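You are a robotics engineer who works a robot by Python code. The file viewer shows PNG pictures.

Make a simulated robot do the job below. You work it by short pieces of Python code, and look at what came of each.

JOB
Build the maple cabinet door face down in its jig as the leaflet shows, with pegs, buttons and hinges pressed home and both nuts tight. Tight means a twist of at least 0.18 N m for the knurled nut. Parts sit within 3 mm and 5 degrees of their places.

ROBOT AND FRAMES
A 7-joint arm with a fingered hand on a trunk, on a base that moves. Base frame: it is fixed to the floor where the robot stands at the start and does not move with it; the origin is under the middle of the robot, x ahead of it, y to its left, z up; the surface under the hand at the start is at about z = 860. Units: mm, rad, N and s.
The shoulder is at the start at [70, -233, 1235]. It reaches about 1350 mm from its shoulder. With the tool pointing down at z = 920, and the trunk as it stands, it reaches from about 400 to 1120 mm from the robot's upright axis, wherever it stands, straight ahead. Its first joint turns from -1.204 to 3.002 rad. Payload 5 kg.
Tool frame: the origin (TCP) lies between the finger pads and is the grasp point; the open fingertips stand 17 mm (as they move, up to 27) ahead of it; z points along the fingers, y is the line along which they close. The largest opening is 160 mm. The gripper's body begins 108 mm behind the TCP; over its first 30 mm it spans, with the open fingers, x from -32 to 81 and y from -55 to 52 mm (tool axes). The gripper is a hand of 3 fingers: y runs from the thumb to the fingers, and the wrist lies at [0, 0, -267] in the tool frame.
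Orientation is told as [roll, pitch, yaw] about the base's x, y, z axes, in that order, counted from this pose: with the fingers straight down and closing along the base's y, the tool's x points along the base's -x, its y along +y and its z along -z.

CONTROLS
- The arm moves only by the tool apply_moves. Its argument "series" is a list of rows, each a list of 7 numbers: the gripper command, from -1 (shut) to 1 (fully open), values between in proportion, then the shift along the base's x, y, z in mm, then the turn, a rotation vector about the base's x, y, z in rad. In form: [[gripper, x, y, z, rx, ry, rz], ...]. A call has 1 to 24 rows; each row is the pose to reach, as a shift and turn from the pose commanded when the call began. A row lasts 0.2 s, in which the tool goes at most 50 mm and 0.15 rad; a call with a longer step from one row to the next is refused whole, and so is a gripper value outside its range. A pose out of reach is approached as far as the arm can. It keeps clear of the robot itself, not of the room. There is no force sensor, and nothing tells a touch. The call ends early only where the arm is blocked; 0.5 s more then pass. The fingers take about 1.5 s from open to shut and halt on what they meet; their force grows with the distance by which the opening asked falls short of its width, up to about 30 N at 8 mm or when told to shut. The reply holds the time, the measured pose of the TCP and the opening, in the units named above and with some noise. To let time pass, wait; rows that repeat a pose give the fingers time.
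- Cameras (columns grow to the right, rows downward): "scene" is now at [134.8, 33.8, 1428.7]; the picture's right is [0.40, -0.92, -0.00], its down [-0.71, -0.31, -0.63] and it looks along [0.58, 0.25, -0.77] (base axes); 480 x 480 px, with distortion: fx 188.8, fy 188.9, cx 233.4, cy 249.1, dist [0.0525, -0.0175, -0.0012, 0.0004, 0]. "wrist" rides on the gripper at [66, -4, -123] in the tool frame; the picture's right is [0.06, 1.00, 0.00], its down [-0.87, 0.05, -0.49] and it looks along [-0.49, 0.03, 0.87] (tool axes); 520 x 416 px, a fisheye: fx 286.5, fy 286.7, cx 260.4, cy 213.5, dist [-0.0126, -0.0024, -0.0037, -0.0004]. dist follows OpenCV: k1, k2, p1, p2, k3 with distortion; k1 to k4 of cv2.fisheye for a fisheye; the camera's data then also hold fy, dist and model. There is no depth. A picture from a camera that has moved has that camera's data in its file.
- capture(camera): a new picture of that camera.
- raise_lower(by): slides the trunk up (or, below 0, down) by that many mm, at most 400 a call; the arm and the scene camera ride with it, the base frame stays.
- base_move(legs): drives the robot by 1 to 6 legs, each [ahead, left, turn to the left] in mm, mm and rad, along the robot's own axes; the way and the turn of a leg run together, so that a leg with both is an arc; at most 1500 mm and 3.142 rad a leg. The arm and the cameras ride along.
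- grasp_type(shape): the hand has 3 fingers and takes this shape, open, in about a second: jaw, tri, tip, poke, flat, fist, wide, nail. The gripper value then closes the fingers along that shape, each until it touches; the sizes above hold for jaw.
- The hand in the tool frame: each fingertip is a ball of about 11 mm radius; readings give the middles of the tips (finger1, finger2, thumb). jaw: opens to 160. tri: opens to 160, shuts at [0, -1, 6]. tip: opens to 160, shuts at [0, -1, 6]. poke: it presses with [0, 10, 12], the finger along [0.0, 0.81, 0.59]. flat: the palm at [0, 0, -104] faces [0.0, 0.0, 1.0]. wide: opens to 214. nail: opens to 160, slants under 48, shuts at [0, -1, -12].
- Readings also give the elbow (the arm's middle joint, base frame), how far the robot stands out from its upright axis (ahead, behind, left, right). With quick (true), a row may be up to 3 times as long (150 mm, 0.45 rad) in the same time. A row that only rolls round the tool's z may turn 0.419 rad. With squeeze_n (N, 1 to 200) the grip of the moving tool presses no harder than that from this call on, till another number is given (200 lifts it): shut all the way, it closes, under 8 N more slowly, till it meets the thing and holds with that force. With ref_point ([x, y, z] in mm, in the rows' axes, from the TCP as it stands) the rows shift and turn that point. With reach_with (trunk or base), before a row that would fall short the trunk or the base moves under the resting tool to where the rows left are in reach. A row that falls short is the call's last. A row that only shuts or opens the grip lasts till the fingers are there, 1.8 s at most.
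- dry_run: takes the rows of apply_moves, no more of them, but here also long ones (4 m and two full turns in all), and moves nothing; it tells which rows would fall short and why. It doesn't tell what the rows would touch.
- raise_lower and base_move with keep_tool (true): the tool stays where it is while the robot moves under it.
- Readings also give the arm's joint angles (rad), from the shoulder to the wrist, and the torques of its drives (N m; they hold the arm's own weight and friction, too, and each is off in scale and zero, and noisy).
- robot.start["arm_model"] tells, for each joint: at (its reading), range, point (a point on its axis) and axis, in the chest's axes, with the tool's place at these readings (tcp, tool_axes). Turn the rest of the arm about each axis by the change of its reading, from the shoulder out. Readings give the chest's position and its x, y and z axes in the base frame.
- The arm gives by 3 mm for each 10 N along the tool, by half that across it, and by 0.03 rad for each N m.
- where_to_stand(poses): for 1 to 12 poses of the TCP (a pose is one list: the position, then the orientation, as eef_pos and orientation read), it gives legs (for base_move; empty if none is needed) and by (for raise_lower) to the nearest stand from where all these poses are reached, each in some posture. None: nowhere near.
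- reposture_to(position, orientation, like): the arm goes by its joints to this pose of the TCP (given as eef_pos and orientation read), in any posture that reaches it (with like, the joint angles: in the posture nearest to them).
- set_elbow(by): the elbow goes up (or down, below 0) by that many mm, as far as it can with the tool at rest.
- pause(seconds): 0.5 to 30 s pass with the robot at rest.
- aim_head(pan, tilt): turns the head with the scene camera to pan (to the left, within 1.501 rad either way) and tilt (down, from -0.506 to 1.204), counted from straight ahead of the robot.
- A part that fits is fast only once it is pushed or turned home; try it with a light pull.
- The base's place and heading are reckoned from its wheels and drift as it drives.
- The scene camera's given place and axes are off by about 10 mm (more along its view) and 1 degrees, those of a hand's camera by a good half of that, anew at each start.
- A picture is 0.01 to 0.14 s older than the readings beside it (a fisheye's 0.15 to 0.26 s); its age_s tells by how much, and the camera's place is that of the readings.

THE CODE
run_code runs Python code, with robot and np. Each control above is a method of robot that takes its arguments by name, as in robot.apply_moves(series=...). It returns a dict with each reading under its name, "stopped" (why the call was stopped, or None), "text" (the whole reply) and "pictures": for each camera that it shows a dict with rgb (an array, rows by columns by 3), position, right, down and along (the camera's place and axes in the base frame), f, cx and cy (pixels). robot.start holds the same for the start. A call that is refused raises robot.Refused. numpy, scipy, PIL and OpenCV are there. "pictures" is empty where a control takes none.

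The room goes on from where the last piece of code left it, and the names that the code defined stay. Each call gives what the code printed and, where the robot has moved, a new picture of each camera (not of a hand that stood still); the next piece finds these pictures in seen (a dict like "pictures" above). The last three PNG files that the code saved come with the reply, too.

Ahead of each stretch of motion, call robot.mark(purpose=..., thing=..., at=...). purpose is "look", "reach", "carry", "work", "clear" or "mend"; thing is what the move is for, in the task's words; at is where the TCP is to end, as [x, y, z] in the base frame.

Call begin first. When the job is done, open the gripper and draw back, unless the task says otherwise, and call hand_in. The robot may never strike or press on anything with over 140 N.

Request:
begin()

```text
The code runs in /workdir/runs/start0.
clock: 0.0
eef_pos: [563.7, 306.1, 1199.2]
orientation: [0.0, 0.001, -0.001]
width: 159.6
shape: jaw
fingertips: [[14.6, 89.9, 7.4], [-14.3, 90.1, 6.5], [1.0, -91.3, 4.8]]
joint angles: [2.203, -0.122, -1.583, 1.585, -1.461, 0.621, 1.737]
joint torques: [41.89, 14.93, 16.64, -7.66, 0.0, 0.19, 0.17]
elbow: [518.2, -126.3, 1561.5]
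trunk travel left (down, up): [-625.0, 315.0]
robot x, y, heading: [-0.5, -2.4, -0.001]
stands out: [622.0, 280.0, 409.0, 311.0]
chest position: [5.2, -0.5, 1235.1]
chest axes: [[1.0, 0.0, -0.0041], [0.0, 1.0, 0.0004], [0.0041, -0.0004, 1.0]]
head pan, tilt: [0.41, 0.883]
at 0 s; pictures: scene, wrist
```

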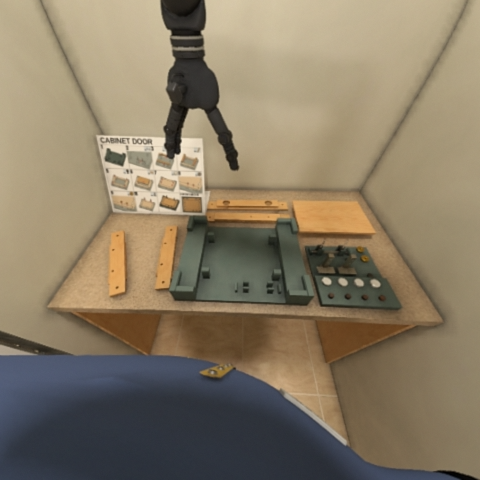

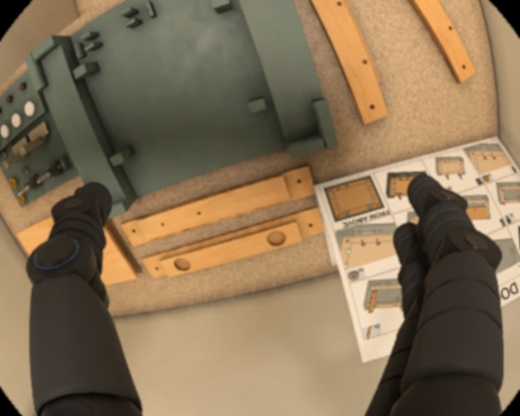

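```python
from PIL import Image
import cv2, os
print(robot.start.keys())
for k,v in robot.start.items():
    if k not in ('pictures','text'): print(k, v)
for n,p in robot.start['pictures'].items():
    print(n, {k:v for k,v in p.items() if k!='rgb'})
def save(p,name,box=None,s=2):
    im=p['rgb'] if isinstance(p,dict) else p
    if box is not None:
        im=im[box[1]:box[3],box[0]:box[2]]
    im=cv2.resize(np.ascontiguousarray(im),None,fx=s,fy=s,interpolation=cv2.INTER_CUBIC)
    Image.fromarray(im).save(name)
P0=robot.start['pictures']
save(P0['scene'],'a.png',(40,120,460,340),3)
save(P0['scene'],'b.png',(85,125,215,225),8)
save(P0['wrist'],'c.png',None,2)
print(os.getcwd())
```

```text
dict_keys(['stopped', 'text', 'clock', 'eef_pos', 'orientation', 'width', 'shape', 'fingertips', 'joint angles', 'joint torques', 'elbow', 'trunk travel left (down, up)', 'robot x, y, heading', 'stands out', 'chest position', 'chest axes', 'head pan, tilt', 'pictures', 'arm_model'])
stopped None
clock 0.0
eef_pos [563.7, 306.1, 1199.2]
orientation [0.0, 0.001, -0.001]
width 159.6
shape jaw
fingertips [[14.6, 89.9, 7.4], [-14.3, 90.1, 6.5], [1.0, -91.3, 4.8]]
joint angles [2.203, -0.122, -1.583, 1.585, -1.461, 0.621, 1.737]
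joint torques [41.89, 14.93, 16.64, -7.66, 0.0, 0.19, 0.17]
elbow [518.2, -126.3, 1561.5]
trunk travel left (down, up) [-625.0, 315.0]
robot x, y, heading [-0.5, -2.4, -0.001]
stands out [622.0, 280.0, 409.0, 311.0]
chest position [5.2, -0.5, 1235.1]
chest axes [[1.0, 0.0, -0.0041], [0.0, 1.0, 0.0004], [0.0041, -0.0004, 1.0]]
head pan, tilt [0.41, 0.883]
arm_model {'at': [2.20243, -0.12182, -1.58371, 1.58389, -1.46067, 0.62151, 1.7366], 'range': [[-1.15192, 2.96706], [-0.40143, 2.56563], [-2.56563, 2.56563], [0.03491, 2.51327], [-1.46608, 1.46608], [-2.00713, 2.00713], [-3.00197, 3.00197]], 'point': [[64.9, -144.8, 0.9], [64.9, -232.8, 0.9], [199.5, -212.2, 100.2], [510.1, -126.9, 328.7], [497.4, 298.4, 312.5], [552.1, 307.5, 236.3], [552.5, 307.4, 181.3]], 'axis': [[0.0, -1.0, 0.0004], [0.5938, -0.0003, -0.8046], [0.7987, 0.1218, 0.5893], [-0.595, 0.0131, 0.8036], [0.7974, 0.1348, 0.5882], [-0.1655, 0.9862, -0.0017], [0.0075, -0.0005, -1.0]], 'slides': [False, False, False, False, False, False, False], 'tcp': [554.1, 307.3, -30.5], 'tool_axes': [[-1.0, -0.0004, -0.0075], [-0.0004, 1.0, -0.0005], [0.0075, -0.0005, -1.0]]}
scene {'position': array([ 134.8,   33.8, 1428.7]), 'right': array([ 0.3988, -0.9171, -0.002 ]), 'down': array([-0.7109, -0.3078, -0.6324]), 'along': array([ 0.5793,  0.2536, -0.7747]), 'f': 188.8, 'cx': 233.4, 'cy': 249.1, 'fy': 188.9, 'dist': array([ 0.0525, -0.0175, -0.0012,  0.0004,  0.    ]), 'model': 'radial', 'age_s': 0.045}
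wrist {'position': array([ 495.7,  302.8, 1321.3]), 'right': array([-0.0626,  0.998 ,  0.0022]), 'down': array([0.8696, 0.0534, 0.491 ]), 'along': array([ 0.4899,  0.0325, -0.8712]), 'f': 286.5, 'cx': 260.4, 'cy': 213.5, 'fy': 286.7, 'dist': array([-0.0126, -0.0024, -0.0037, -0.0004]), 'model': 'fisheye', 'age_s': 0.221}
/workdir/runs/start0
at 0 s; pictures: a.png, b.png, c.png
```

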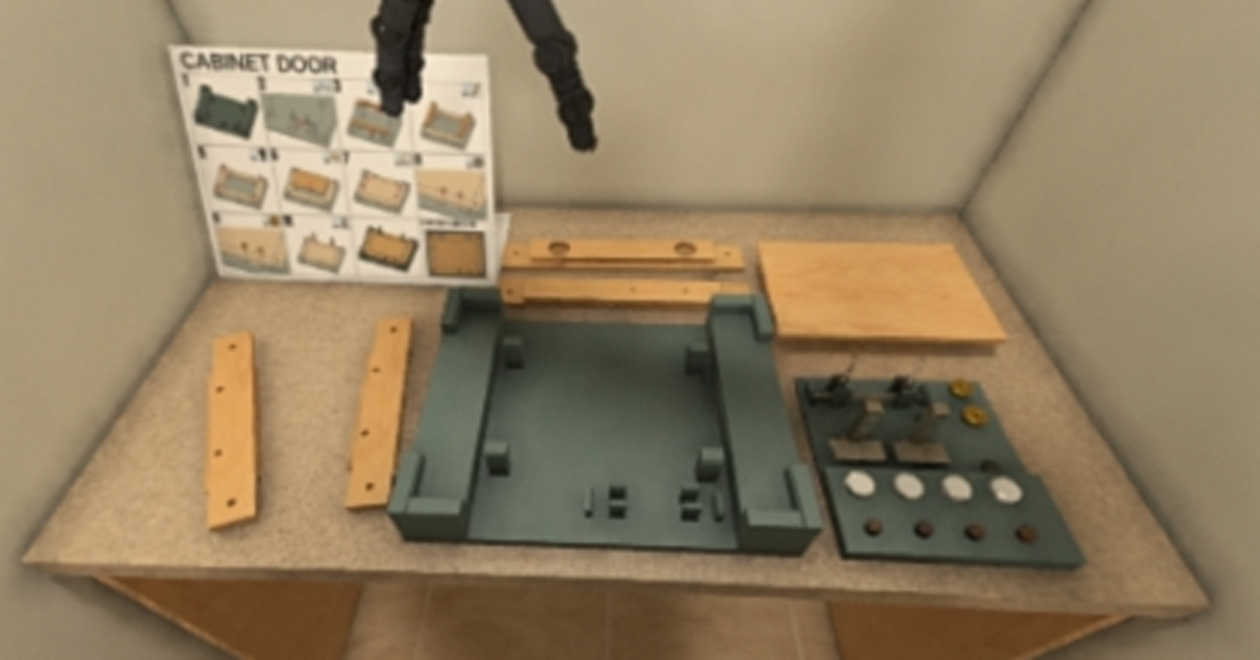

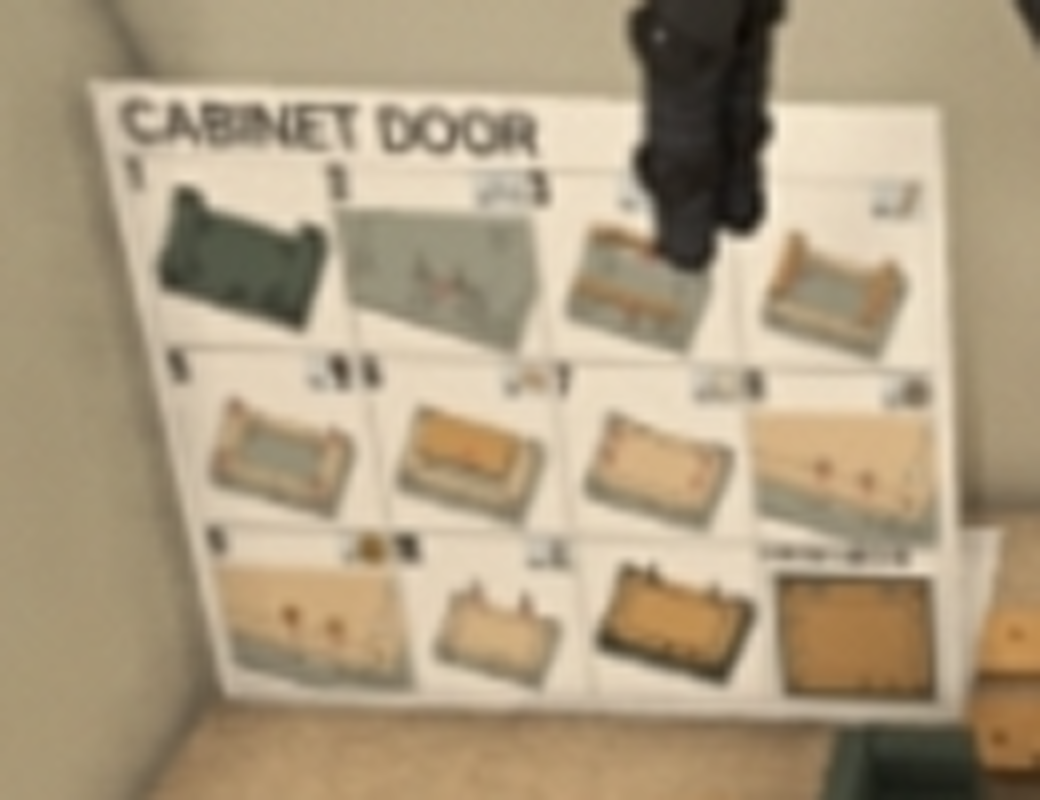

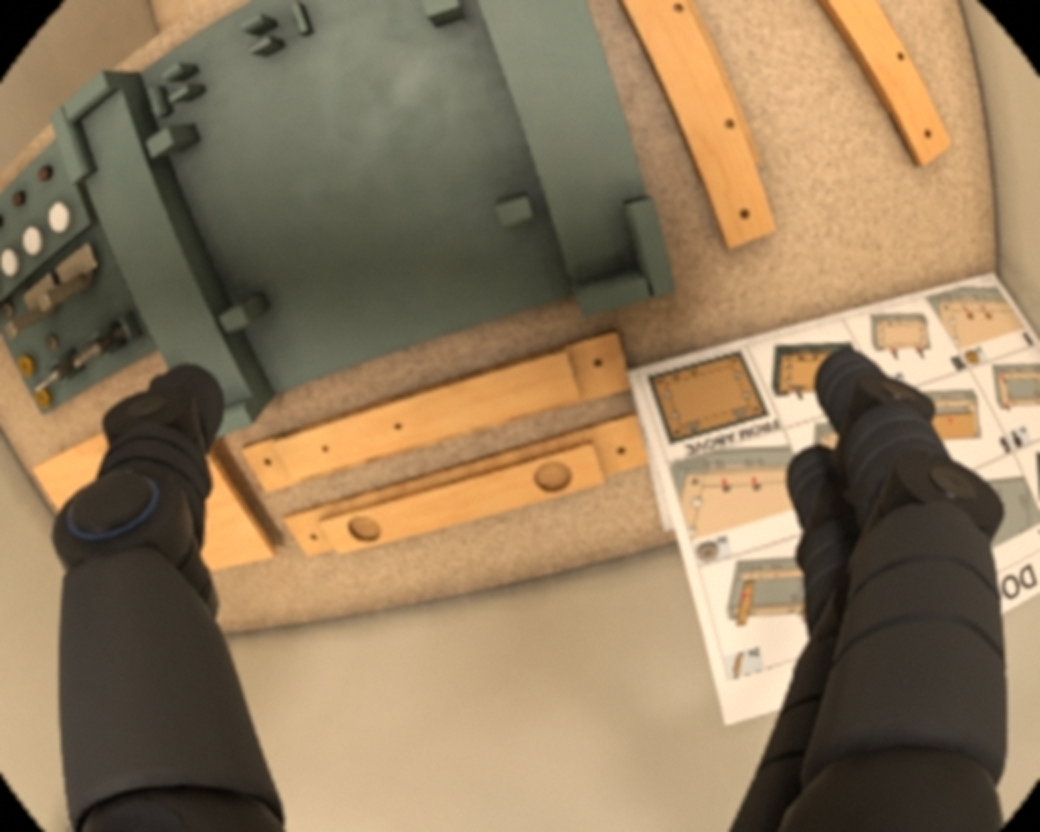

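```python
from scipy.spatial.transform import Rotation as Rot
def camR(p): 
    M=np.array([p['right'],p['down'],p['along']],float)
    U,S,Vt=np.linalg.svd(M); return U@Vt
def proj(p,X):
    X=np.asarray(X,float); sh=X.shape[:-1]
    c=(X.reshape(-1,3)-p['position'])@camR(p).T
    d=p['dist']
    if p['model']=='fisheye':
        r=np.hypot(c[:,0],c[:,1])+1e-12; th=np.arctan2(r,c[:,2])
        td=th*(1+d[0]*th**2+d[1]*th**4+d[2]*th**6+d[3]*th**8)
        x=c[:,0]/r*td; y=c[:,1]/r*td
    else:
        a=c[:,0]/c[:,2]; b=c[:,1]/c[:,2]; r2=a*a+b*b
        k=1+d[0]*r2+d[1]*r2**2+d[4]*r2**3
        x=a*k+2*d[2]*a*b+d[3]*(r2+2*a*a); y=b*k+d[2]*(r2+2*b*b)+2*d[3]*a*b
    return np.stack([p['f']*x+p['cx'],p['fy']*y+p['cy']],-1).reshape(sh+(2,))
def ray(p,uv):
    uv=np.asarray(uv,float).reshape(-1,2); d=p['dist']
    x=(uv[:,0]-p['cx'])/p['f']; y=(uv[:,1]-p['cy'])/p['fy']
    if p['model']=='fisheye':
        td=np.hypot(x,y)+1e-12; th=td.copy()
        for i in range(20): th=td/(1+d[0]*th**2+d[1]*th**4+d[2]*th**6+d[3]*th**8)
        c=np.stack([x/td*np.sin(th),y/td*np.sin(th),np.cos(th)],-1)
    else:
        a=x.copy(); b=y.copy()
        for i in range(30):
            r2=a*a+b*b; k=1+d[0]*r2+d[1]*r2**2+d[4]*r2**3
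            a,b=(x-2*d[2]*a*b-d[3]*(r2+2*a*a))/k,(y-d[2]*(r2+2*b*b)-2*d[3]*a*b)/k
        c=np.stack([a,b,np.ones_like(a)],-1); c/=np.linalg.norm(c,axis=1)[:,None]
    return c@camR(p)
def onz(p,uv,z):
    r=ray(p,uv); t=(z-p['position'][2])/r[:,2]
    return (p['position']+r*t[:,None]).squeeze()
def tri(obs):
    A=np.zeros((3,3)); b=np.zeros(3)
    for p,uv in obs:
        r=ray(p,uv)[0]; M=np.eye(3)-np.outer(r,r); A+=M; b+=M@p['position']
    X=np.linalg.solve(A,b)
    return X,[np.round(proj(p,X)-np.array(uv),1) for p,uv in obs]
def avg(cam,n=8):
    ps=[robot.capture(camera=cam)['pictures'][cam] for i in range(n)]
    p=dict(ps[-1]); p['rgb']=np.clip(np.mean([q['rgb'].astype(float) for q in ps],0)+.5,0,255).astype(np.uint8)
    for k in ('position','right','down','along'): p[k]=np.mean([q[k] for q in ps],0)
    return p
np.set_printoptions(precision=2,suppress=True,linewidth=160)
S0=avg('scene'); W0=avg('wrist')
for uv in [(48,307),(443,322),(361,191),(113,213)]:
    print(uv,onz(S0,uv,860))
print('leaflet')
print(tri([(S0,(205.5,214.5)),(W0,(315,185))]))
print(tri([(S0,(113.2,211.8)),(W0,(497,137.5))]))
print(tri([(S0,(202.5,138.3)),(W0,(363,362))]))
print('holes')
print(tri([(S0,(226.3,202.3)),(W0,(276,238))]))
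print(tri([(S0,(268.3,202.6)),(W0,(182,264))]))
print(tri([(S0,(171.3,230)),(W0,(372,107))]))
print(tri([(S0,(117.6,235.5)),(W0,(463.5,67))]))
print(robot.capture(camera='scene')['text'])
save(S0,'a.png',(190,180,420,320),5)
```

```text
(48, 307) [128.  645.5 860. ]
(443, 322) [ 550.45 -438.53  860.  ]
(361, 191) [1158.41 -217.58  860.  ]
(113, 213) [536.39 802.11 860.  ]
leaflet
(array([687.03, 411.28, 869.3 ]), [array([ 0.1, -0. ]), array([ 0.1, -0.1])])
(array([538.25, 801.01, 867.41]), [array([-0.5, -0.3]), array([-0.9, -0.1])])
(array([ 844.54,  475.15, 1116.23]), [array([ 0.5, -0.6]), array([ 1.1, -1.6])])
holes
(array([789.31, 353.  , 883.88]), [array([ 0.5, -0.3]), array([ 1.1, -1. ])])
(array([859.98, 172.1 , 888.78]), [array([ 0.6, -0.6]), array([ 1.1, -1.6])])
(array([537.93, 486.24, 878.23]), [array([0.1, 0. ]), array([ 0.2, -0.1])])
(array([426.15, 656.14, 882.29]), [array([-0.2, -0.1]), array([-0.4,  0. ])])
taken
at 0 s; pictures: a.png
```

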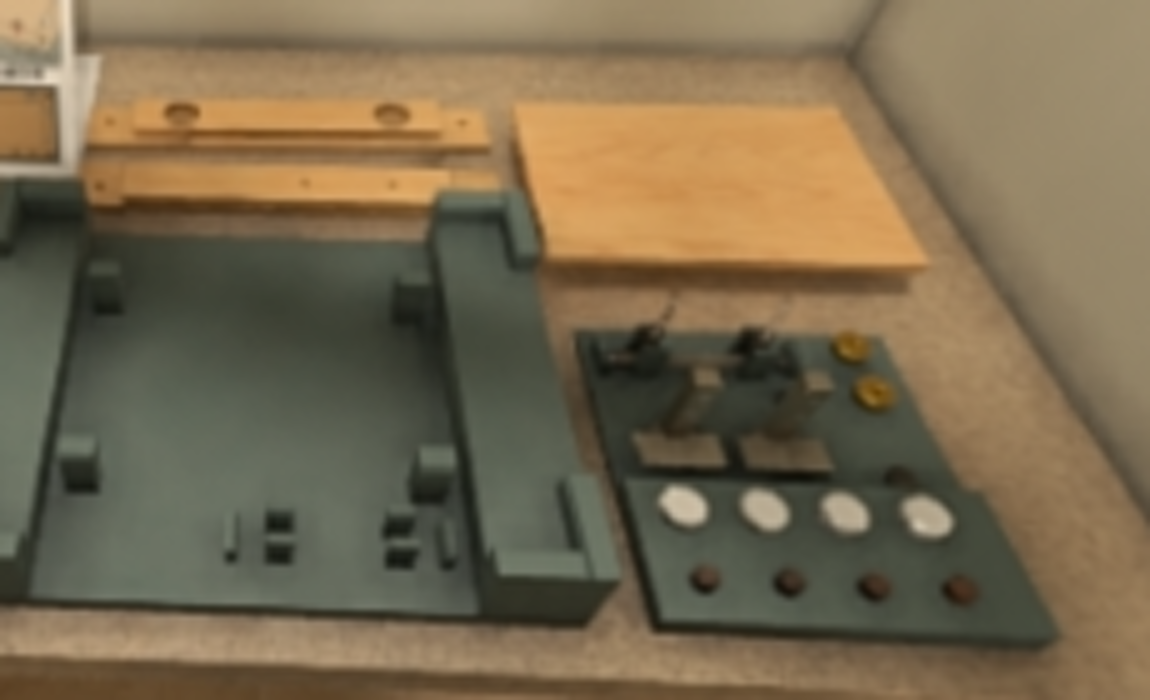

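```python
TY=0.372
EU=np.array([np.sin(TY),-np.cos(TY),0]); EV=np.array([np.cos(TY),np.sin(TY),0]); EZ=np.array([0,0,1.])
def T(u,v,z): return u*EU+v*EV+z*EZ
def toT(X): X=np.asarray(X); return np.stack([X@EU,X@EV,X@EZ],-1)
def top(p,z,u0,u1,v0,v1,s=1.0,grid=50,name=None):
    us=u0+(np.arange(int((u1-u0)*s))+.5)/s; vs=v1-(np.arange(int((v1-v0)*s))+.5)/s
    U,V=np.meshgrid(us,vs); X=U[...,None]*EU+V[...,None]*EV+z*EZ
    m=proj(p,X).astype(np.float32)
    im=cv2.remap(p['rgb'],m[...,0],m[...,1],cv2.INTER_CUBIC)
    if grid:
        ov=im.copy()
        for u in np.arange(np.ceil(u0/grid)*grid,u1,grid):
            x=int((u-u0)*s); cv2.line(ov,(x,0),(x,im.shape[0]),(0,255,255),1)
        for v in np.arange(np.ceil(v0/grid)*grid,v1,grid):
            y=int((v1-v)*s); cv2.line(ov,(0,y),(im.shape[1],y),(0,255,255),1)
        im=cv2.addWeighted(im,.8,ov,.2,0)
        for u in np.arange(np.ceil(u0/grid)*grid,u1,grid):
            cv2.putText(im,str(int(u)),(int((u-u0)*s)+1,11),0,.38,(0,255,255),1)
        for v in np.arange(np.ceil(v0/grid)*grid,v1,grid):
            cv2.putText(im,str(int(v)),(0,int((v1-v)*s)-2),0,.38,(0,255,255),1)
    if name: Image.fromarray(im).save(name)
    return im
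top(S0,880,-600,650,300,1050,1.1,name='a.png')
top(W0,880,-600,650,300,1050,1.1,name='b.png')
print(toT([563.7,306.1,1199]),toT([687,411,869]),toT([538,801,867]),toT([844.5,475,1116]))
```

```text
[ -80.27  636.41 1199.  ] [-133.18  789.4   869.  ] [-550.66  792.35  867.  ] [-135.55  959.39 1116.  ]
at 0 s; pictures: a.png, b.png
```

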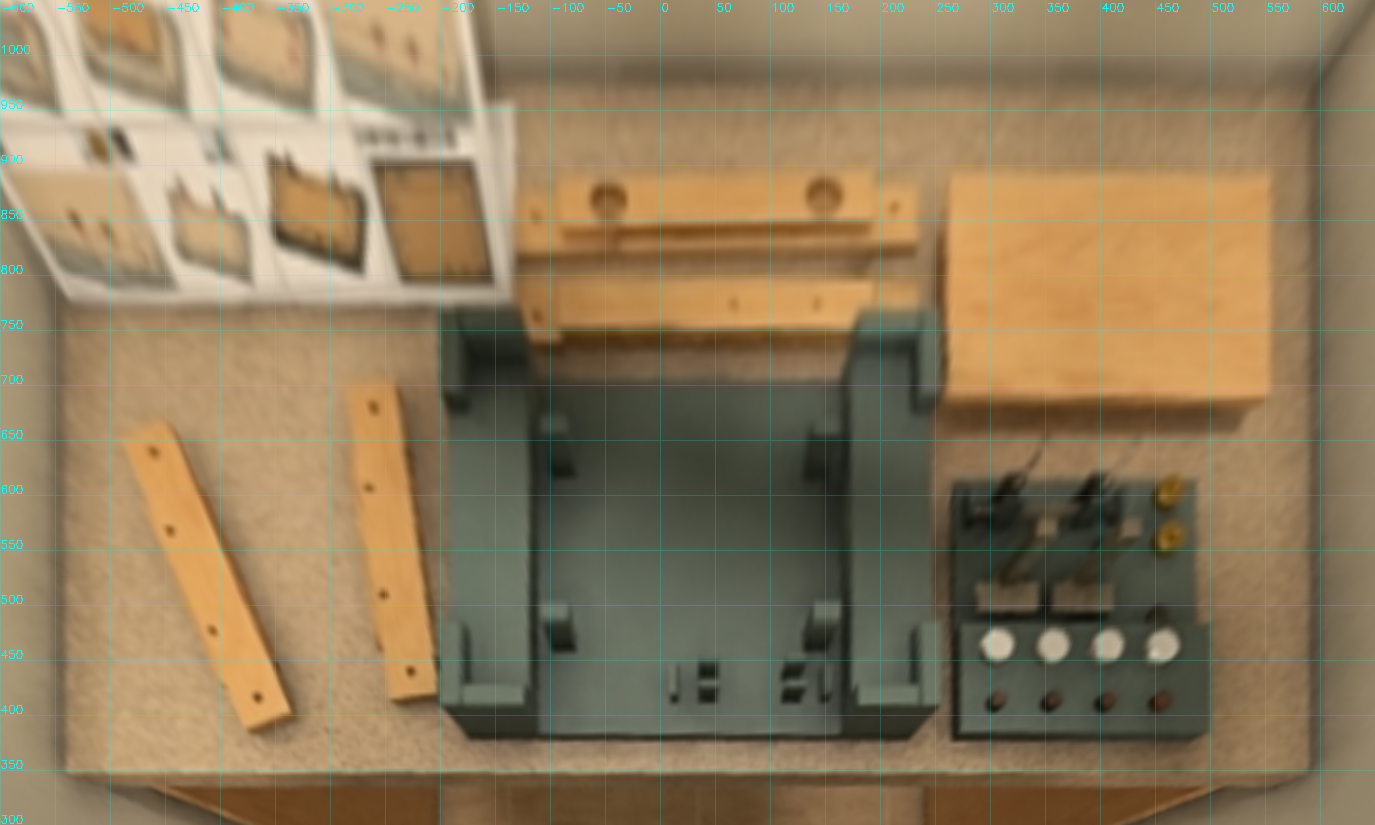

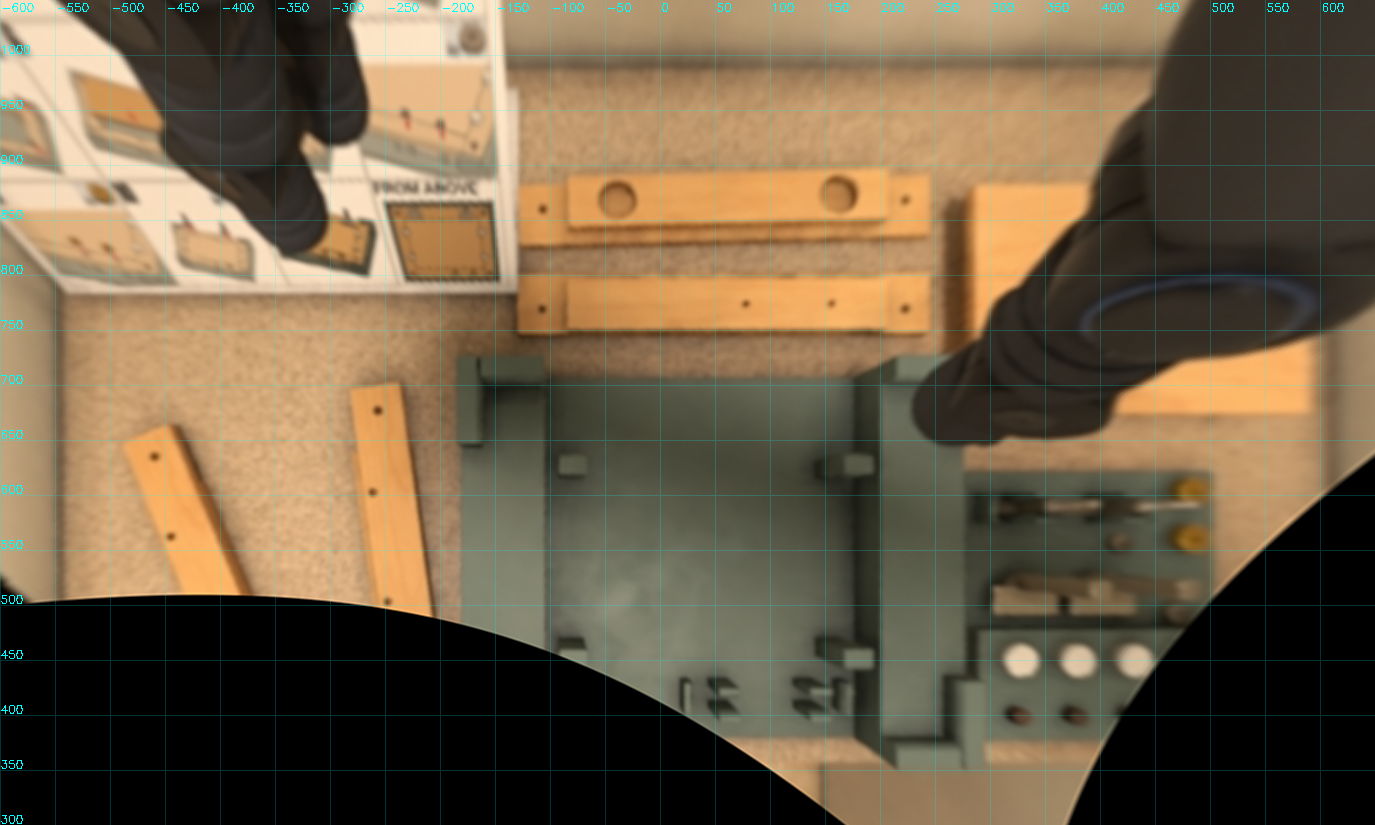

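```python
from scipy.spatial.transform import Slerp
R0=np.diag([-1.,1,-1])
def Rrpy(o): return Rot.from_euler('xyz',o).as_matrix()@R0
def rpy(R): return Rot.from_matrix(R@R0).as_euler('xyz')
def RT(yaw=0,fw=0,side=0):
    # yaw: about z counted from the table's axes; fw: fingers lean toward +v ; side: fingers lean toward +u
    return Rot.from_rotvec(EU*fw).as_matrix()@Rot.from_rotvec(-EV*side).as_matrix()@Rrpy([0,0,TY+yaw])
class St: pass
st=St(); st.p=np.array(robot.start['eef_pos']); st.R=Rrpy([0,0,0]); st.g=1.0; st.last=robot.start
LOG=[]
def show(r):
    print('t',r['clock'],'T',toT(r['eef_pos']),'cmd',toT(st.p),'rpy',np.array(r['orientation'])-[0,0,TY],'w',r['width'],'elbow',toT(r['elbow']).round(),'q',r['joint angles'],'stop',r['stopped'])
def mkrows(poses):
    return [[float(g),*map(float,(p-st.p)),*map(float,Rot.from_matrix(R@st.R.T).as_rotvec())] for p,R,g in poses]
def send(poses,quiet=False,**kw):
    r=None
    for i in range(0,len(poses),24):
        ch=poses[i:i+24]
        r=robot.apply_moves(series=mkrows(ch),**kw)
        st.p,st.R,st.g=np.array(ch[-1][0]),ch[-1][1],ch[-1][2]; st.last=r
        LOG.append((st.p.copy(),st.R.copy(),st.g,{k:v for k,v in r.items() if k!='pictures'}))
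        if r['stopped']:
            print('STOPPED',r['text']); break
    if not quiet: show(r)
    return r
def path(wps,step=40,rstep=0.12,blend=25,start=None,ease=True):
    # wps: list of (pos_base,R,g); corners are rounded
    p0,Ra,g0=start if start else (st.p,st.R,st.g)
    K=[(np.array(p0,float),Ra,g0)]
    for p,R,g in wps:
        K.append((np.array(p,float) if p is not None else K[-1][0],R if R is not None else K[-1][1],g if g is not None else K[-1][2]))
    P=[];Q=[];G=[]
    for a,b in zip(K[:-1],K[1:]):
        rv=Rot.from_matrix(b[1]@a[1].T).as_rotvec()
        L=max(np.linalg.norm(b[0]-a[0]),np.linalg.norm(rv)/rstep*step,1); n=int(np.ceil(L))
        for t in np.arange(n)/n:
            P.append(a[0]+(b[0]-a[0])*t); Q.append(Rot.from_rotvec(rv*t).as_matrix()@a[1]); G.append(a[2]+(b[2]-a[2])*t)
    P.append(K[-1][0]);Q.append(K[-1][1]);G.append(K[-1][2]); P=np.array(P); N=len(P)
    Ps=P.copy()
    if blend and len(K)>2:
        for i in range(N):
            h=min(blend,i,N-1-i); Ps[i]=P[i-h:i+h+1].mean(0)
    L=N-1
    if ease and L>step:
        n=int(np.ceil(L/step))+1; w=np.ones(n); w[0]=w[-1]=.5
    else:
        n=max(1,int(np.ceil(L/step))); w=np.ones(n)
    s=np.cumsum(w)/w.sum()*L; out=[]
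    for x in s:
        i=int(min(np.floor(x+1e-9),L)); j=min(i+1,L); f=x-i
        out.append((Ps[i]*(1-f)+Ps[j]*f,Q[int(round(x))],G[int(round(x))]))
    return out
def dry(poses):
    idx=np.unique(np.linspace(0,len(poses)-1,min(24,len(poses))).round().astype(int))
    r=robot.dry_run(series=mkrows([poses[i] for i in idx])); print(r['text']); return r
CAMP=np.array([66,-4,-123.])
Rl=RT(0.0,0.55)
camT=T(-325,875-0.826*245,992+0.563*245+10)
pl=camT-Rl@CAMP; print(toT(pl))
ps=path([(pl,Rl,1)]); print(len(ps)); r=dry(ps); print(r.keys())
print(robot.capture(camera='wrist').keys())
```

```text
[-329.    793.19 1069.57]
10
would fall short: row 6, 7, 8, 9, 10 (row 6: the arm would meet the robot's body; short by 34.0 mm and 0.07 rad; no clear posture reaches the last pose from here; it does with the base 0.0 mm ahead and 100.0 to the left and the trunk moved by -150.0; it does with the tool turned by [0.209, 0.087, 0.14] rad about the base axes; with reach_with the robot looks for a place from which the rows are in reach)
fingertips at the last pose, as now bent (base frame): [[577.0, 676.0, 1057.0], [601.0, 685.0, 1072.0], [654.0, 511.0, 1066.0]]
dict_keys(['stopped', 'text', 'would fall short', 'fingertips at the last pose, as now bent (base frame)', 'pictures'])
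dict_keys(['stopped', 'text', 'taken', 'pictures'])
at 0 s; pictures: scene, wrist
```

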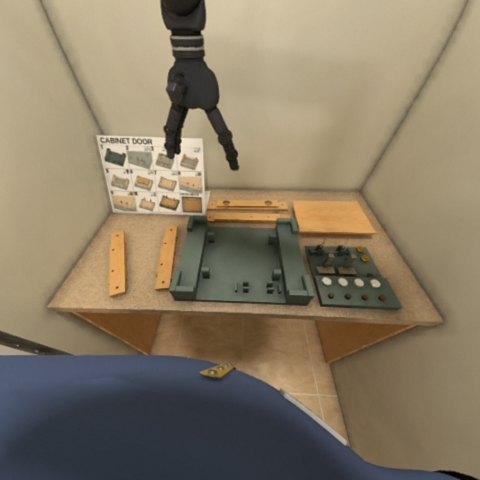

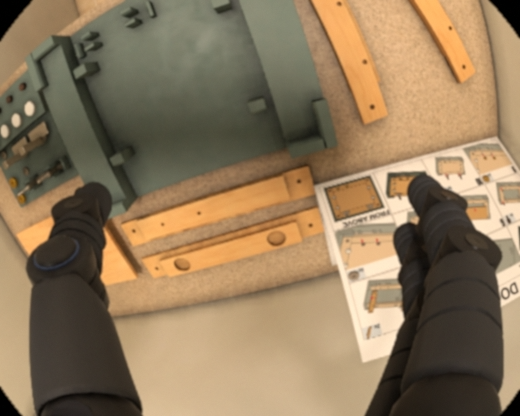

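```python
def P6(p,R): return [*map(float,p),*map(float,rpy(R))]
H=np.pi/2
key={'look':(pl,Rl),'railL':(T(-410,525,875),RT(0.35)),'railR':(T(-245,560,875),RT(.13)),
'stileF+':(T(55,860,875),RT(H)),'stileF-':(T(55,860,875),RT(-H)),'stileN+':(T(55,410,915),RT(H)),'stileN-':(T(55,410,915),RT(-H)),
'panel+':(T(400,780,900),RT(H)),'panel-':(T(400,780,900),RT(-H)),'peg0':(T(450,400,910),RT(0)),'peg+':(T(450,400,910),RT(H)),'peg-':(T(450,400,910),RT(-H)),
'hand+':(T(330,585,890),RT(H)),'hand-':(T(330,585,890),RT(-H)),'cNL':(T(-120,410,930),RT(0)),'cNL+':(T(-120,410,930),RT(H)),'cNL-':(T(-120,410,930),RT(-H)),'cNR':(T(210,410,930),RT(0))}
for k,(p,R) in key.items():
    r=robot.dry_run(series=mkrows(path([(p+[0,0,120],R,1),(p,R,1)],step=120,rstep=.3,blend=0,ease=False)))
    print(k,r['would fall short'])
for ks in (['look'],['look','railL','railR','stileF+','stileN+','panel+','peg0','hand+','cNL','cNR'],['look','railL','railR','stileF-','stileN-','panel-','peg0','hand-','cNL','cNR']):
    print(robot.where_to_stand(poses=[P6(*key[k]) for k in ks])['text'])
```

```text
look row 2, 3, 4 (row 2: the arm would meet the robot's body; short by 68.0 mm and 0.14 rad; no clear posture reaches the last pose from here; it does with the base 0.0 mm ahead and 100.0 to the left and the trunk moved by -150.0; it does with the tool turned by [0.209, 0.087, 0.14] rad about the base axes; with reach_with the robot looks for a place from which the rows are in reach)
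railL row 3, 4, 5 (row 3: the arm would meet the robot's body; short by 104.0 mm and 0.175 rad; no clear posture reaches the last pose from here; it does with the base 0.0 mm ahead and 200.0 to the left; it does with the tool turned by [0.401, 0.349, 0.0] rad about the base axes; with reach_with the robot looks for a place from which the rows are in reach)
Traceback (most recent call last):
  File "code5", line 10, in <module>
    print(k,r['would fall short'])
            ~^^^^^^^^^^^^^^^^^^^^
KeyError: 'would fall short'
at 0 s; pictures: scene, wrist
```

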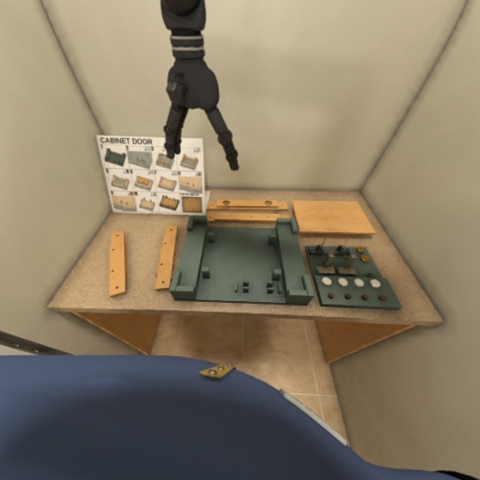

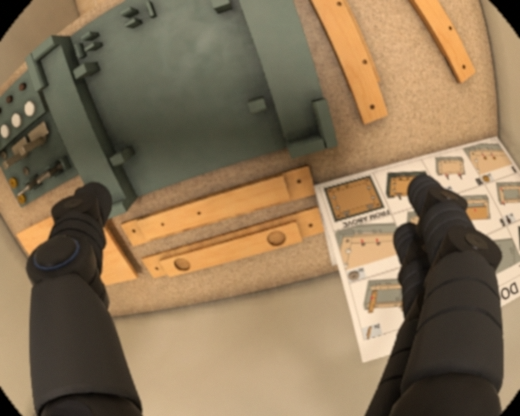

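```python
for k,(p,R) in key.items():
    r=robot.dry_run(series=mkrows(path([(p+[0,0,120],R,1),(p,R,1)],step=120,rstep=.3,blend=0,ease=False)))
    print(k,r['text'].split('\n')[0][:260])
for ks in (['look'],['look','railL','railR','stileF+','stileN+','panel+','peg0','hand+','cNL','cNR'],['look','railL','railR','stileF-','stileN-','panel-','peg0','hand-','cNL','cNR']):
    print(robot.where_to_stand(poses=[P6(*key[k]) for k in ks])['text'])
```

```text
look would fall short: row 2, 3, 4 (row 2: the arm would meet the robot's body; short by 68.0 mm and 0.14 rad; no clear posture reaches the last pose from here; it does with the base 0.0 mm ahead and 100.0 to the left and the trunk moved by -150.0; it does with the
railL would fall short: row 3, 4, 5 (row 3: the arm would meet the robot's body; short by 104.0 mm and 0.175 rad; no clear posture reaches the last pose from here; it does with the base 0.0 mm ahead and 200.0 to the left; it does with the tool turned by [0.401, 0.34
railR every row is in reach
stileF+ every row is in reach
stileF- every row is in reach
stileN+ every row is in reach
stileN- would fall short: row 4, 5 (row 4: joint 5, 7 at its end (1 is at the shoulder); short by 80.0 mm and 0.314 rad; another posture of the arm reaches the last pose; with reach_with the robot looks for a place from which the rows are in reach)
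panel+ every row is in reach
panel- every row is in reach
peg0 every row is in reach
peg+ every row is in reach
peg- every row is in reach
hand+ every row is in reach
hand- every row is in reach
cNL every row is in reach
cNL+ every row is in reach
cNL- would fall short: row 3, 4, 5 (row 3: joint 5, 7 at its end (1 is at the shoulder); short by 14.0 mm and 0.07 rad; another posture of the arm reaches the last pose; with reach_with the robot looks for a place from which the rows are in reach)
cNR every row is in reach
legs: [[0.0, 0.0, 0.262]]
by: 0.0
legs: [[-75.0, 75.0, 0.0], [0.0, 0.0, 0.262]]
by: 0.0
legs: [[-75.0, 75.0, 0.0], [0.0, 0.0, 0.262]]
by: 0.0
at 0 s; pictures: scene, wrist
```

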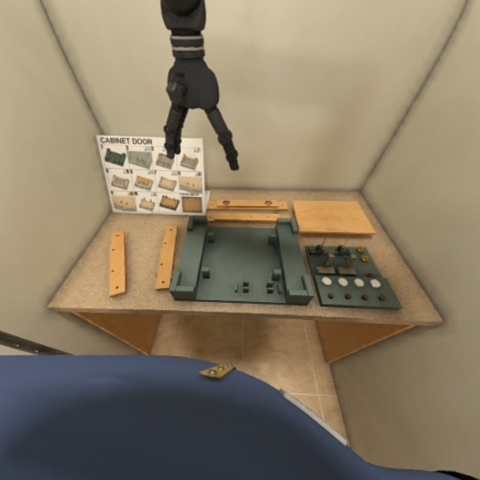

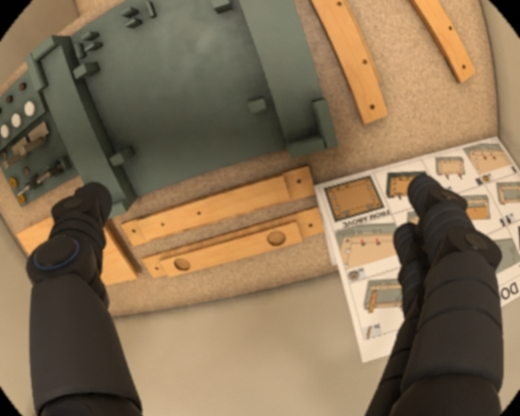

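```python
robot.mark(purpose='look',thing='leaflet',at=[float(x) for x in pl])
r=robot.base_move(legs=[[-50,52,0.372]])
print(r['text'])
r=robot.aim_head(pan=-0.12,tilt=0.85)
print(r['text'])
st.p=np.array(r['eef_pos']); st.R=Rrpy(r['orientation']); st.last=r
show(r)
S1=avg('scene'); W1=avg('wrist')
top(S1,880,-600,650,300,1050,1.1,name='a.png')
save(W1['rgb'][::-1,::-1],'b.png',None,2)
```

```text
clock: 1.9
eef_pos: [347.8, 538.8, 1198.4]
orientation: [0.0, 0.002, 0.386]
width: 159.7
shape: jaw
fingertips: [[14.6, 90.2, 5.8], [-15.3, 89.9, 6.0], [1.0, -91.3, 4.8]]
joint angles: [2.203, -0.122, -1.583, 1.583, -1.461, 0.621, 1.737]
joint torques: [42.35, 15.23, 16.62, -8.43, -0.04, 0.28, 0.21]
elbow: [469.5, 118.7, 1561.3]
trunk travel left (down, up): [-625.0, 315.0]
robot x, y, heading: [-56.9, 40.0, 0.387]
stands out: [622.0, 280.0, 409.0, 310.0]
chest position: [-54.0, 43.2, 1234.6]
chest axes: [[0.9261, 0.3772, -0.0039], [-0.3772, 0.9261, 0.0], [0.0037, 0.0014, 1.0]]
head pan, tilt: [0.41, 0.883]
clock: 3.3
eef_pos: [350.2, 537.9, 1199.6]
orientation: [0.0, 0.002, 0.386]
width: 159.7
shape: jaw
fingertips: [[14.6, 90.2, 5.8], [-15.3, 89.9, 6.0], [1.0, -91.3, 4.8]]
joint angles: [2.203, -0.122, -1.583, 1.583, -1.461, 0.621, 1.737]
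joint torques: [42.04, 14.83, 17.15, -7.98, -0.02, 0.2, 0.15]
elbow: [469.5, 118.7, 1561.3]
trunk travel left (down, up): [-625.0, 315.0]
robot x, y, heading: [-56.7, 39.8, 0.385]
stands out: [622.0, 280.0, 409.0, 311.0]
chest position: [-52.9, 43.3, 1234.9]
chest axes: [[0.9263, 0.3767, -0.0041], [-0.3767, 0.9263, 0.0004], [0.004, 0.0012, 1.0]]
head pan, tilt: [-0.12, 0.85]
t 3.3 T [-373.82  521.76 1199.6 ] cmd [-373.82  521.76 1199.6 ] rpy [0.   0.   0.01] w 159.7 elbow [  60.  481. 1561.] q [2.203, -0.122, -1.583, 1.583, -1.461, 0.621, 1.737] stop None
at 3 s; pictures: scene, wrist, a.png, b.png
```

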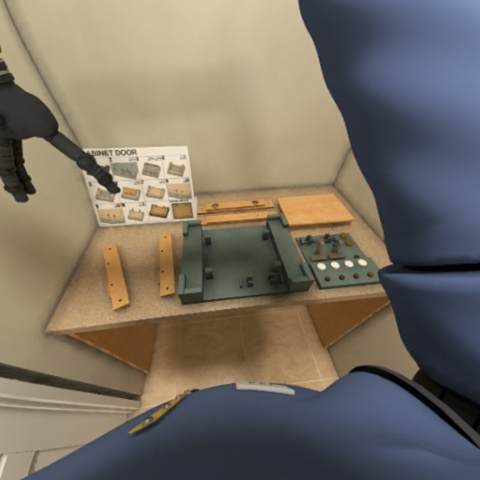

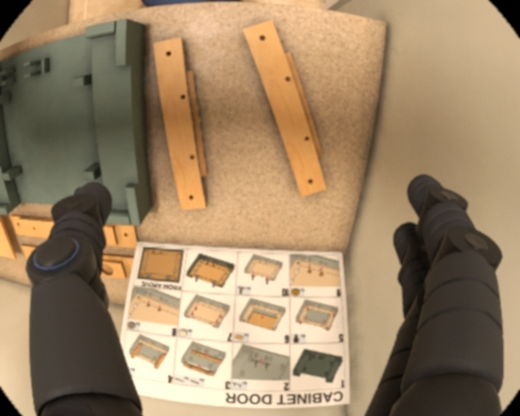

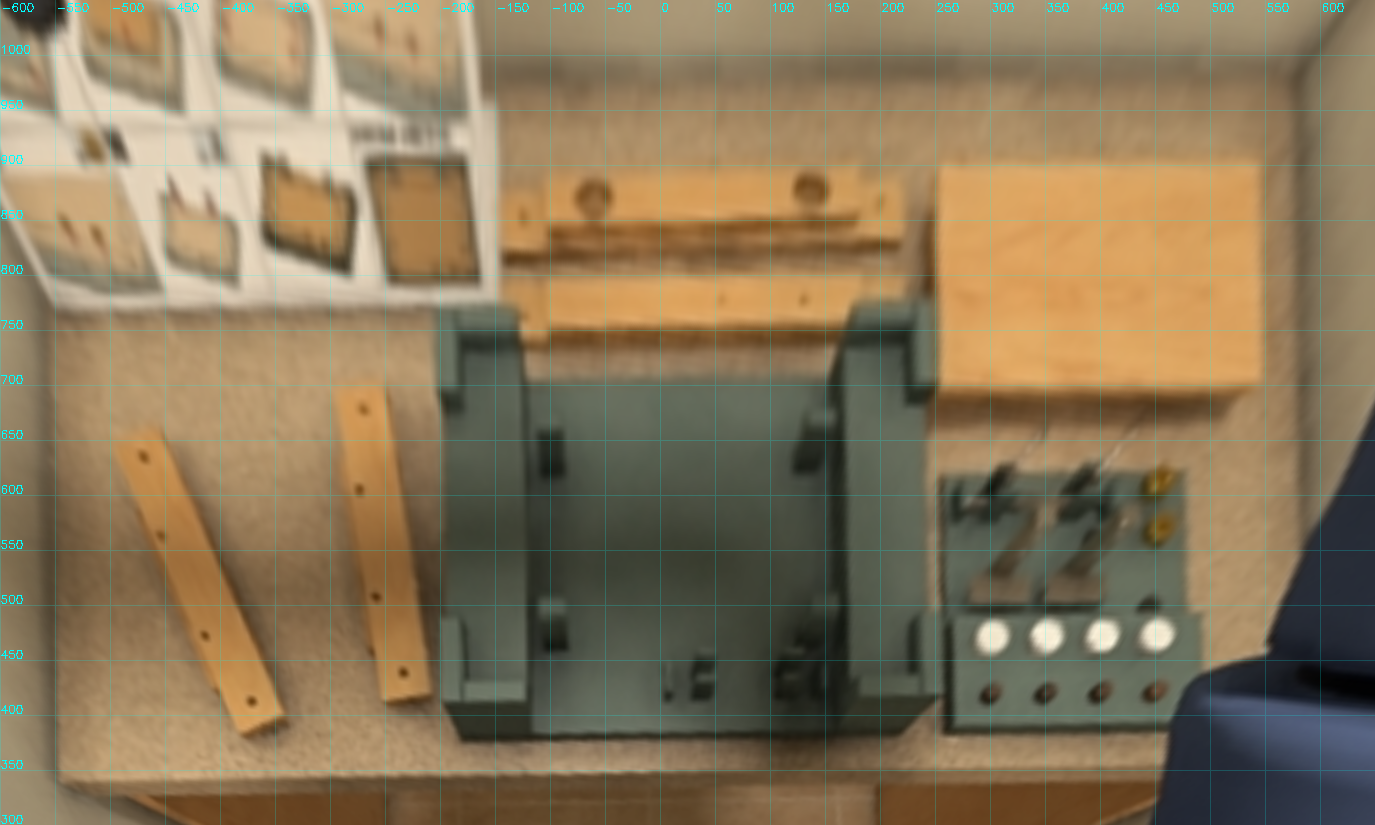

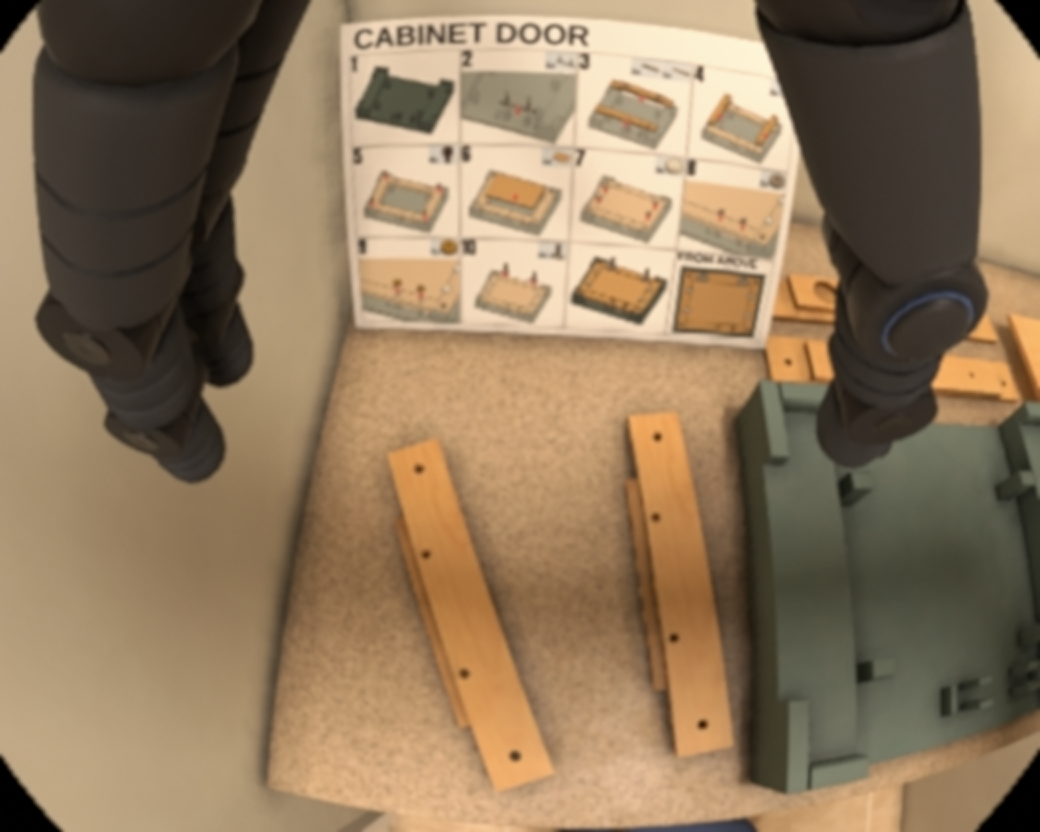

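```python
camT=T(-345,875-0.826*245,992+0.563*245+10)
pl=camT-Rl@CAMP
ps=path([(pl,Rl,1)]); r=dry(ps)
if 'would fall short' not in r:
    robot.mark(purpose='look',thing='leaflet',at=[float(x) for x in pl])
    r=send(ps)
    W2=avg('wrist',12)
    save(W2['rgb'][::-1,::-1],'b.png',None,2.5)
```

```text
every row is in reach
fingertips at the last pose, as now bent (base frame): [[568.0, 694.0, 1057.0], [592.0, 703.0, 1073.0], [646.0, 529.0, 1066.0]]
t 6.1 T [-348.2   791.29 1069.4 ] cmd [-349.    793.19 1069.57] rpy [-0.   -0.55  0.  ] w 159.7 elbow [  33.  490. 1535.] q [2.185, -0.178, -2.042, 1.513, -1.101, 0.084, 1.707] stop None
at 6 s; pictures: scene, wrist, b.png
```

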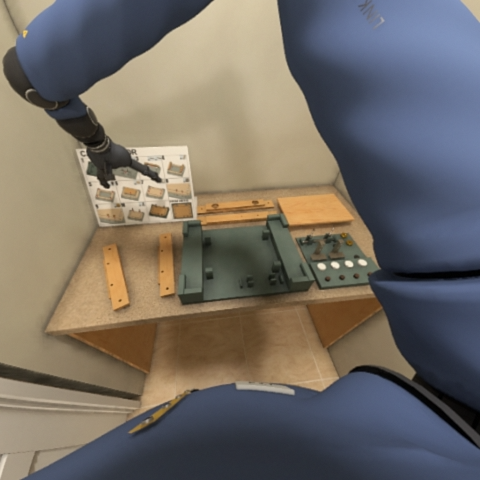

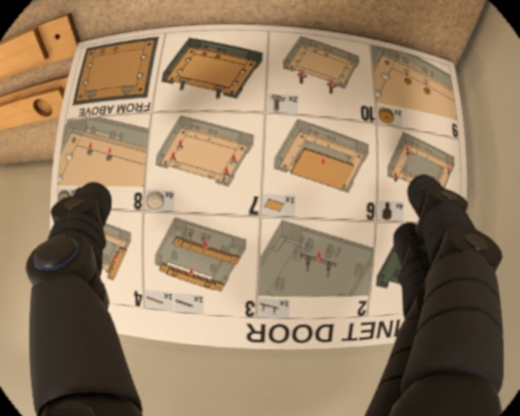

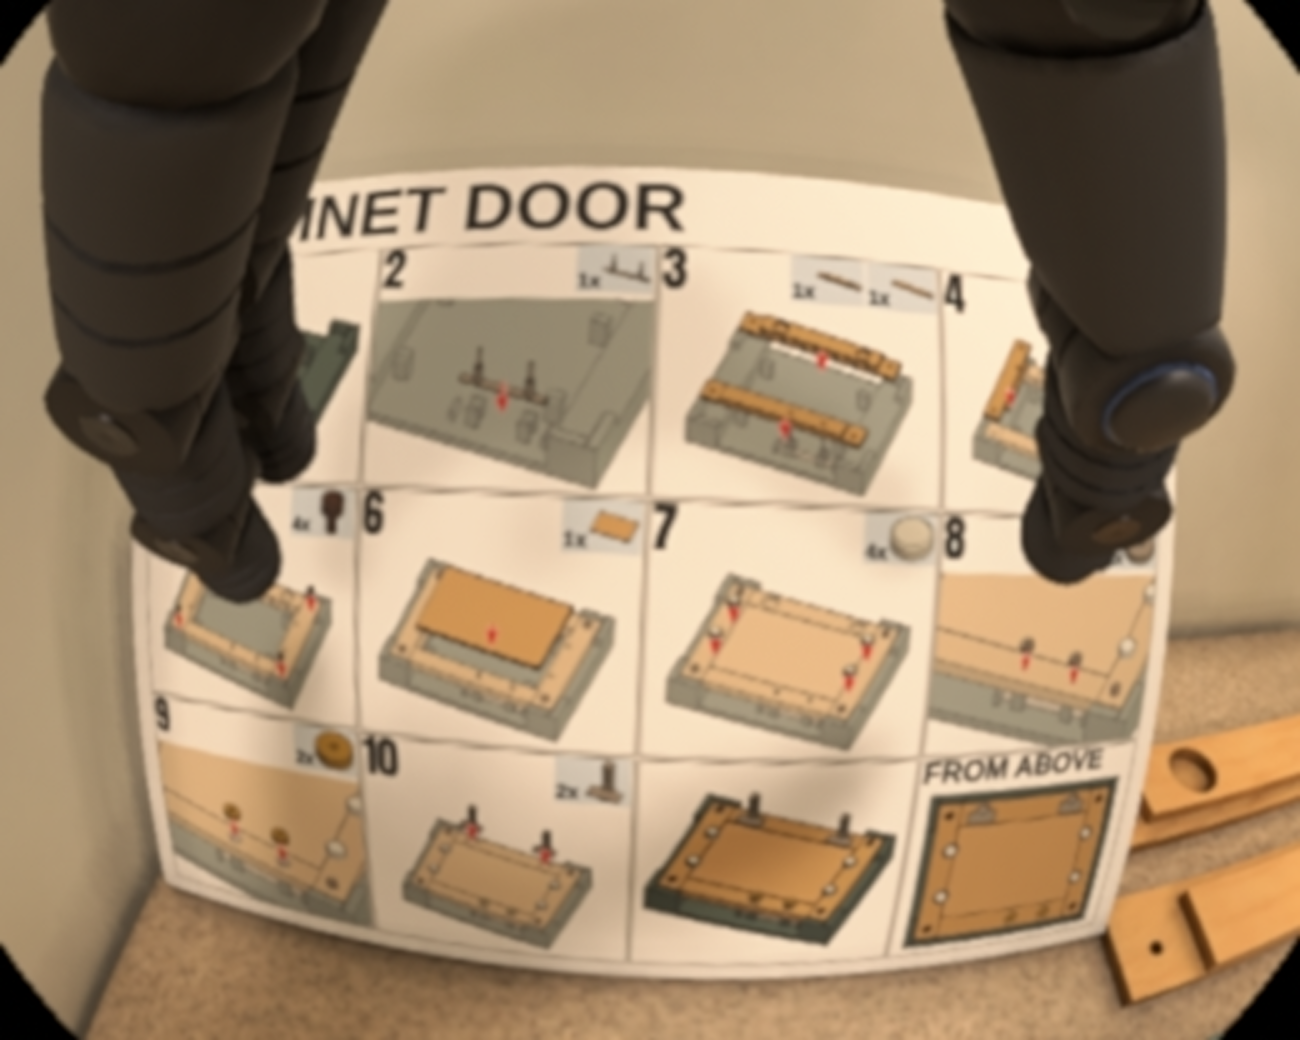

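```python
def plane(p,O,A,B,w,h,s):
    a=(np.arange(int(w*s))+.5)/s; b=(np.arange(int(h*s))+.5)/s
    Aa,Bb=np.meshgrid(a,b); X=O+Aa[...,None]*A+Bb[...,None]*B
    m=proj(p,X).astype(np.float32)
    return cv2.remap(p['rgb'],m[...,0],m[...,1],cv2.INTER_LANCZOS4)
def sharp(im,sg,k=1.2):
    f=im.astype(np.float32); return np.clip(f+k*(f-cv2.GaussianBlur(f,(0,0),sg)),0,255).astype(np.uint8)
Bd=-(0.563*EV+0.826*EZ); O=T(-560,959,1116)
im=plane(W2,O+Bd*195+EU*190,EU,Bd,240,115,6); Image.fromarray(sharp(im,7)).save('a.png')
im=plane(W2,O+Bd*20+EU*100,EU,Bd,240,110,6); Image.fromarray(sharp(im,7)).save('b.png')
im=plane(W2,O+Bd*110+EU*0,EU,Bd,430,200,3.4); Image.fromarray(sharp(im,4)).save('c.png')
```

```text
at 6 s; pictures: a.png, b.png, c.png
```

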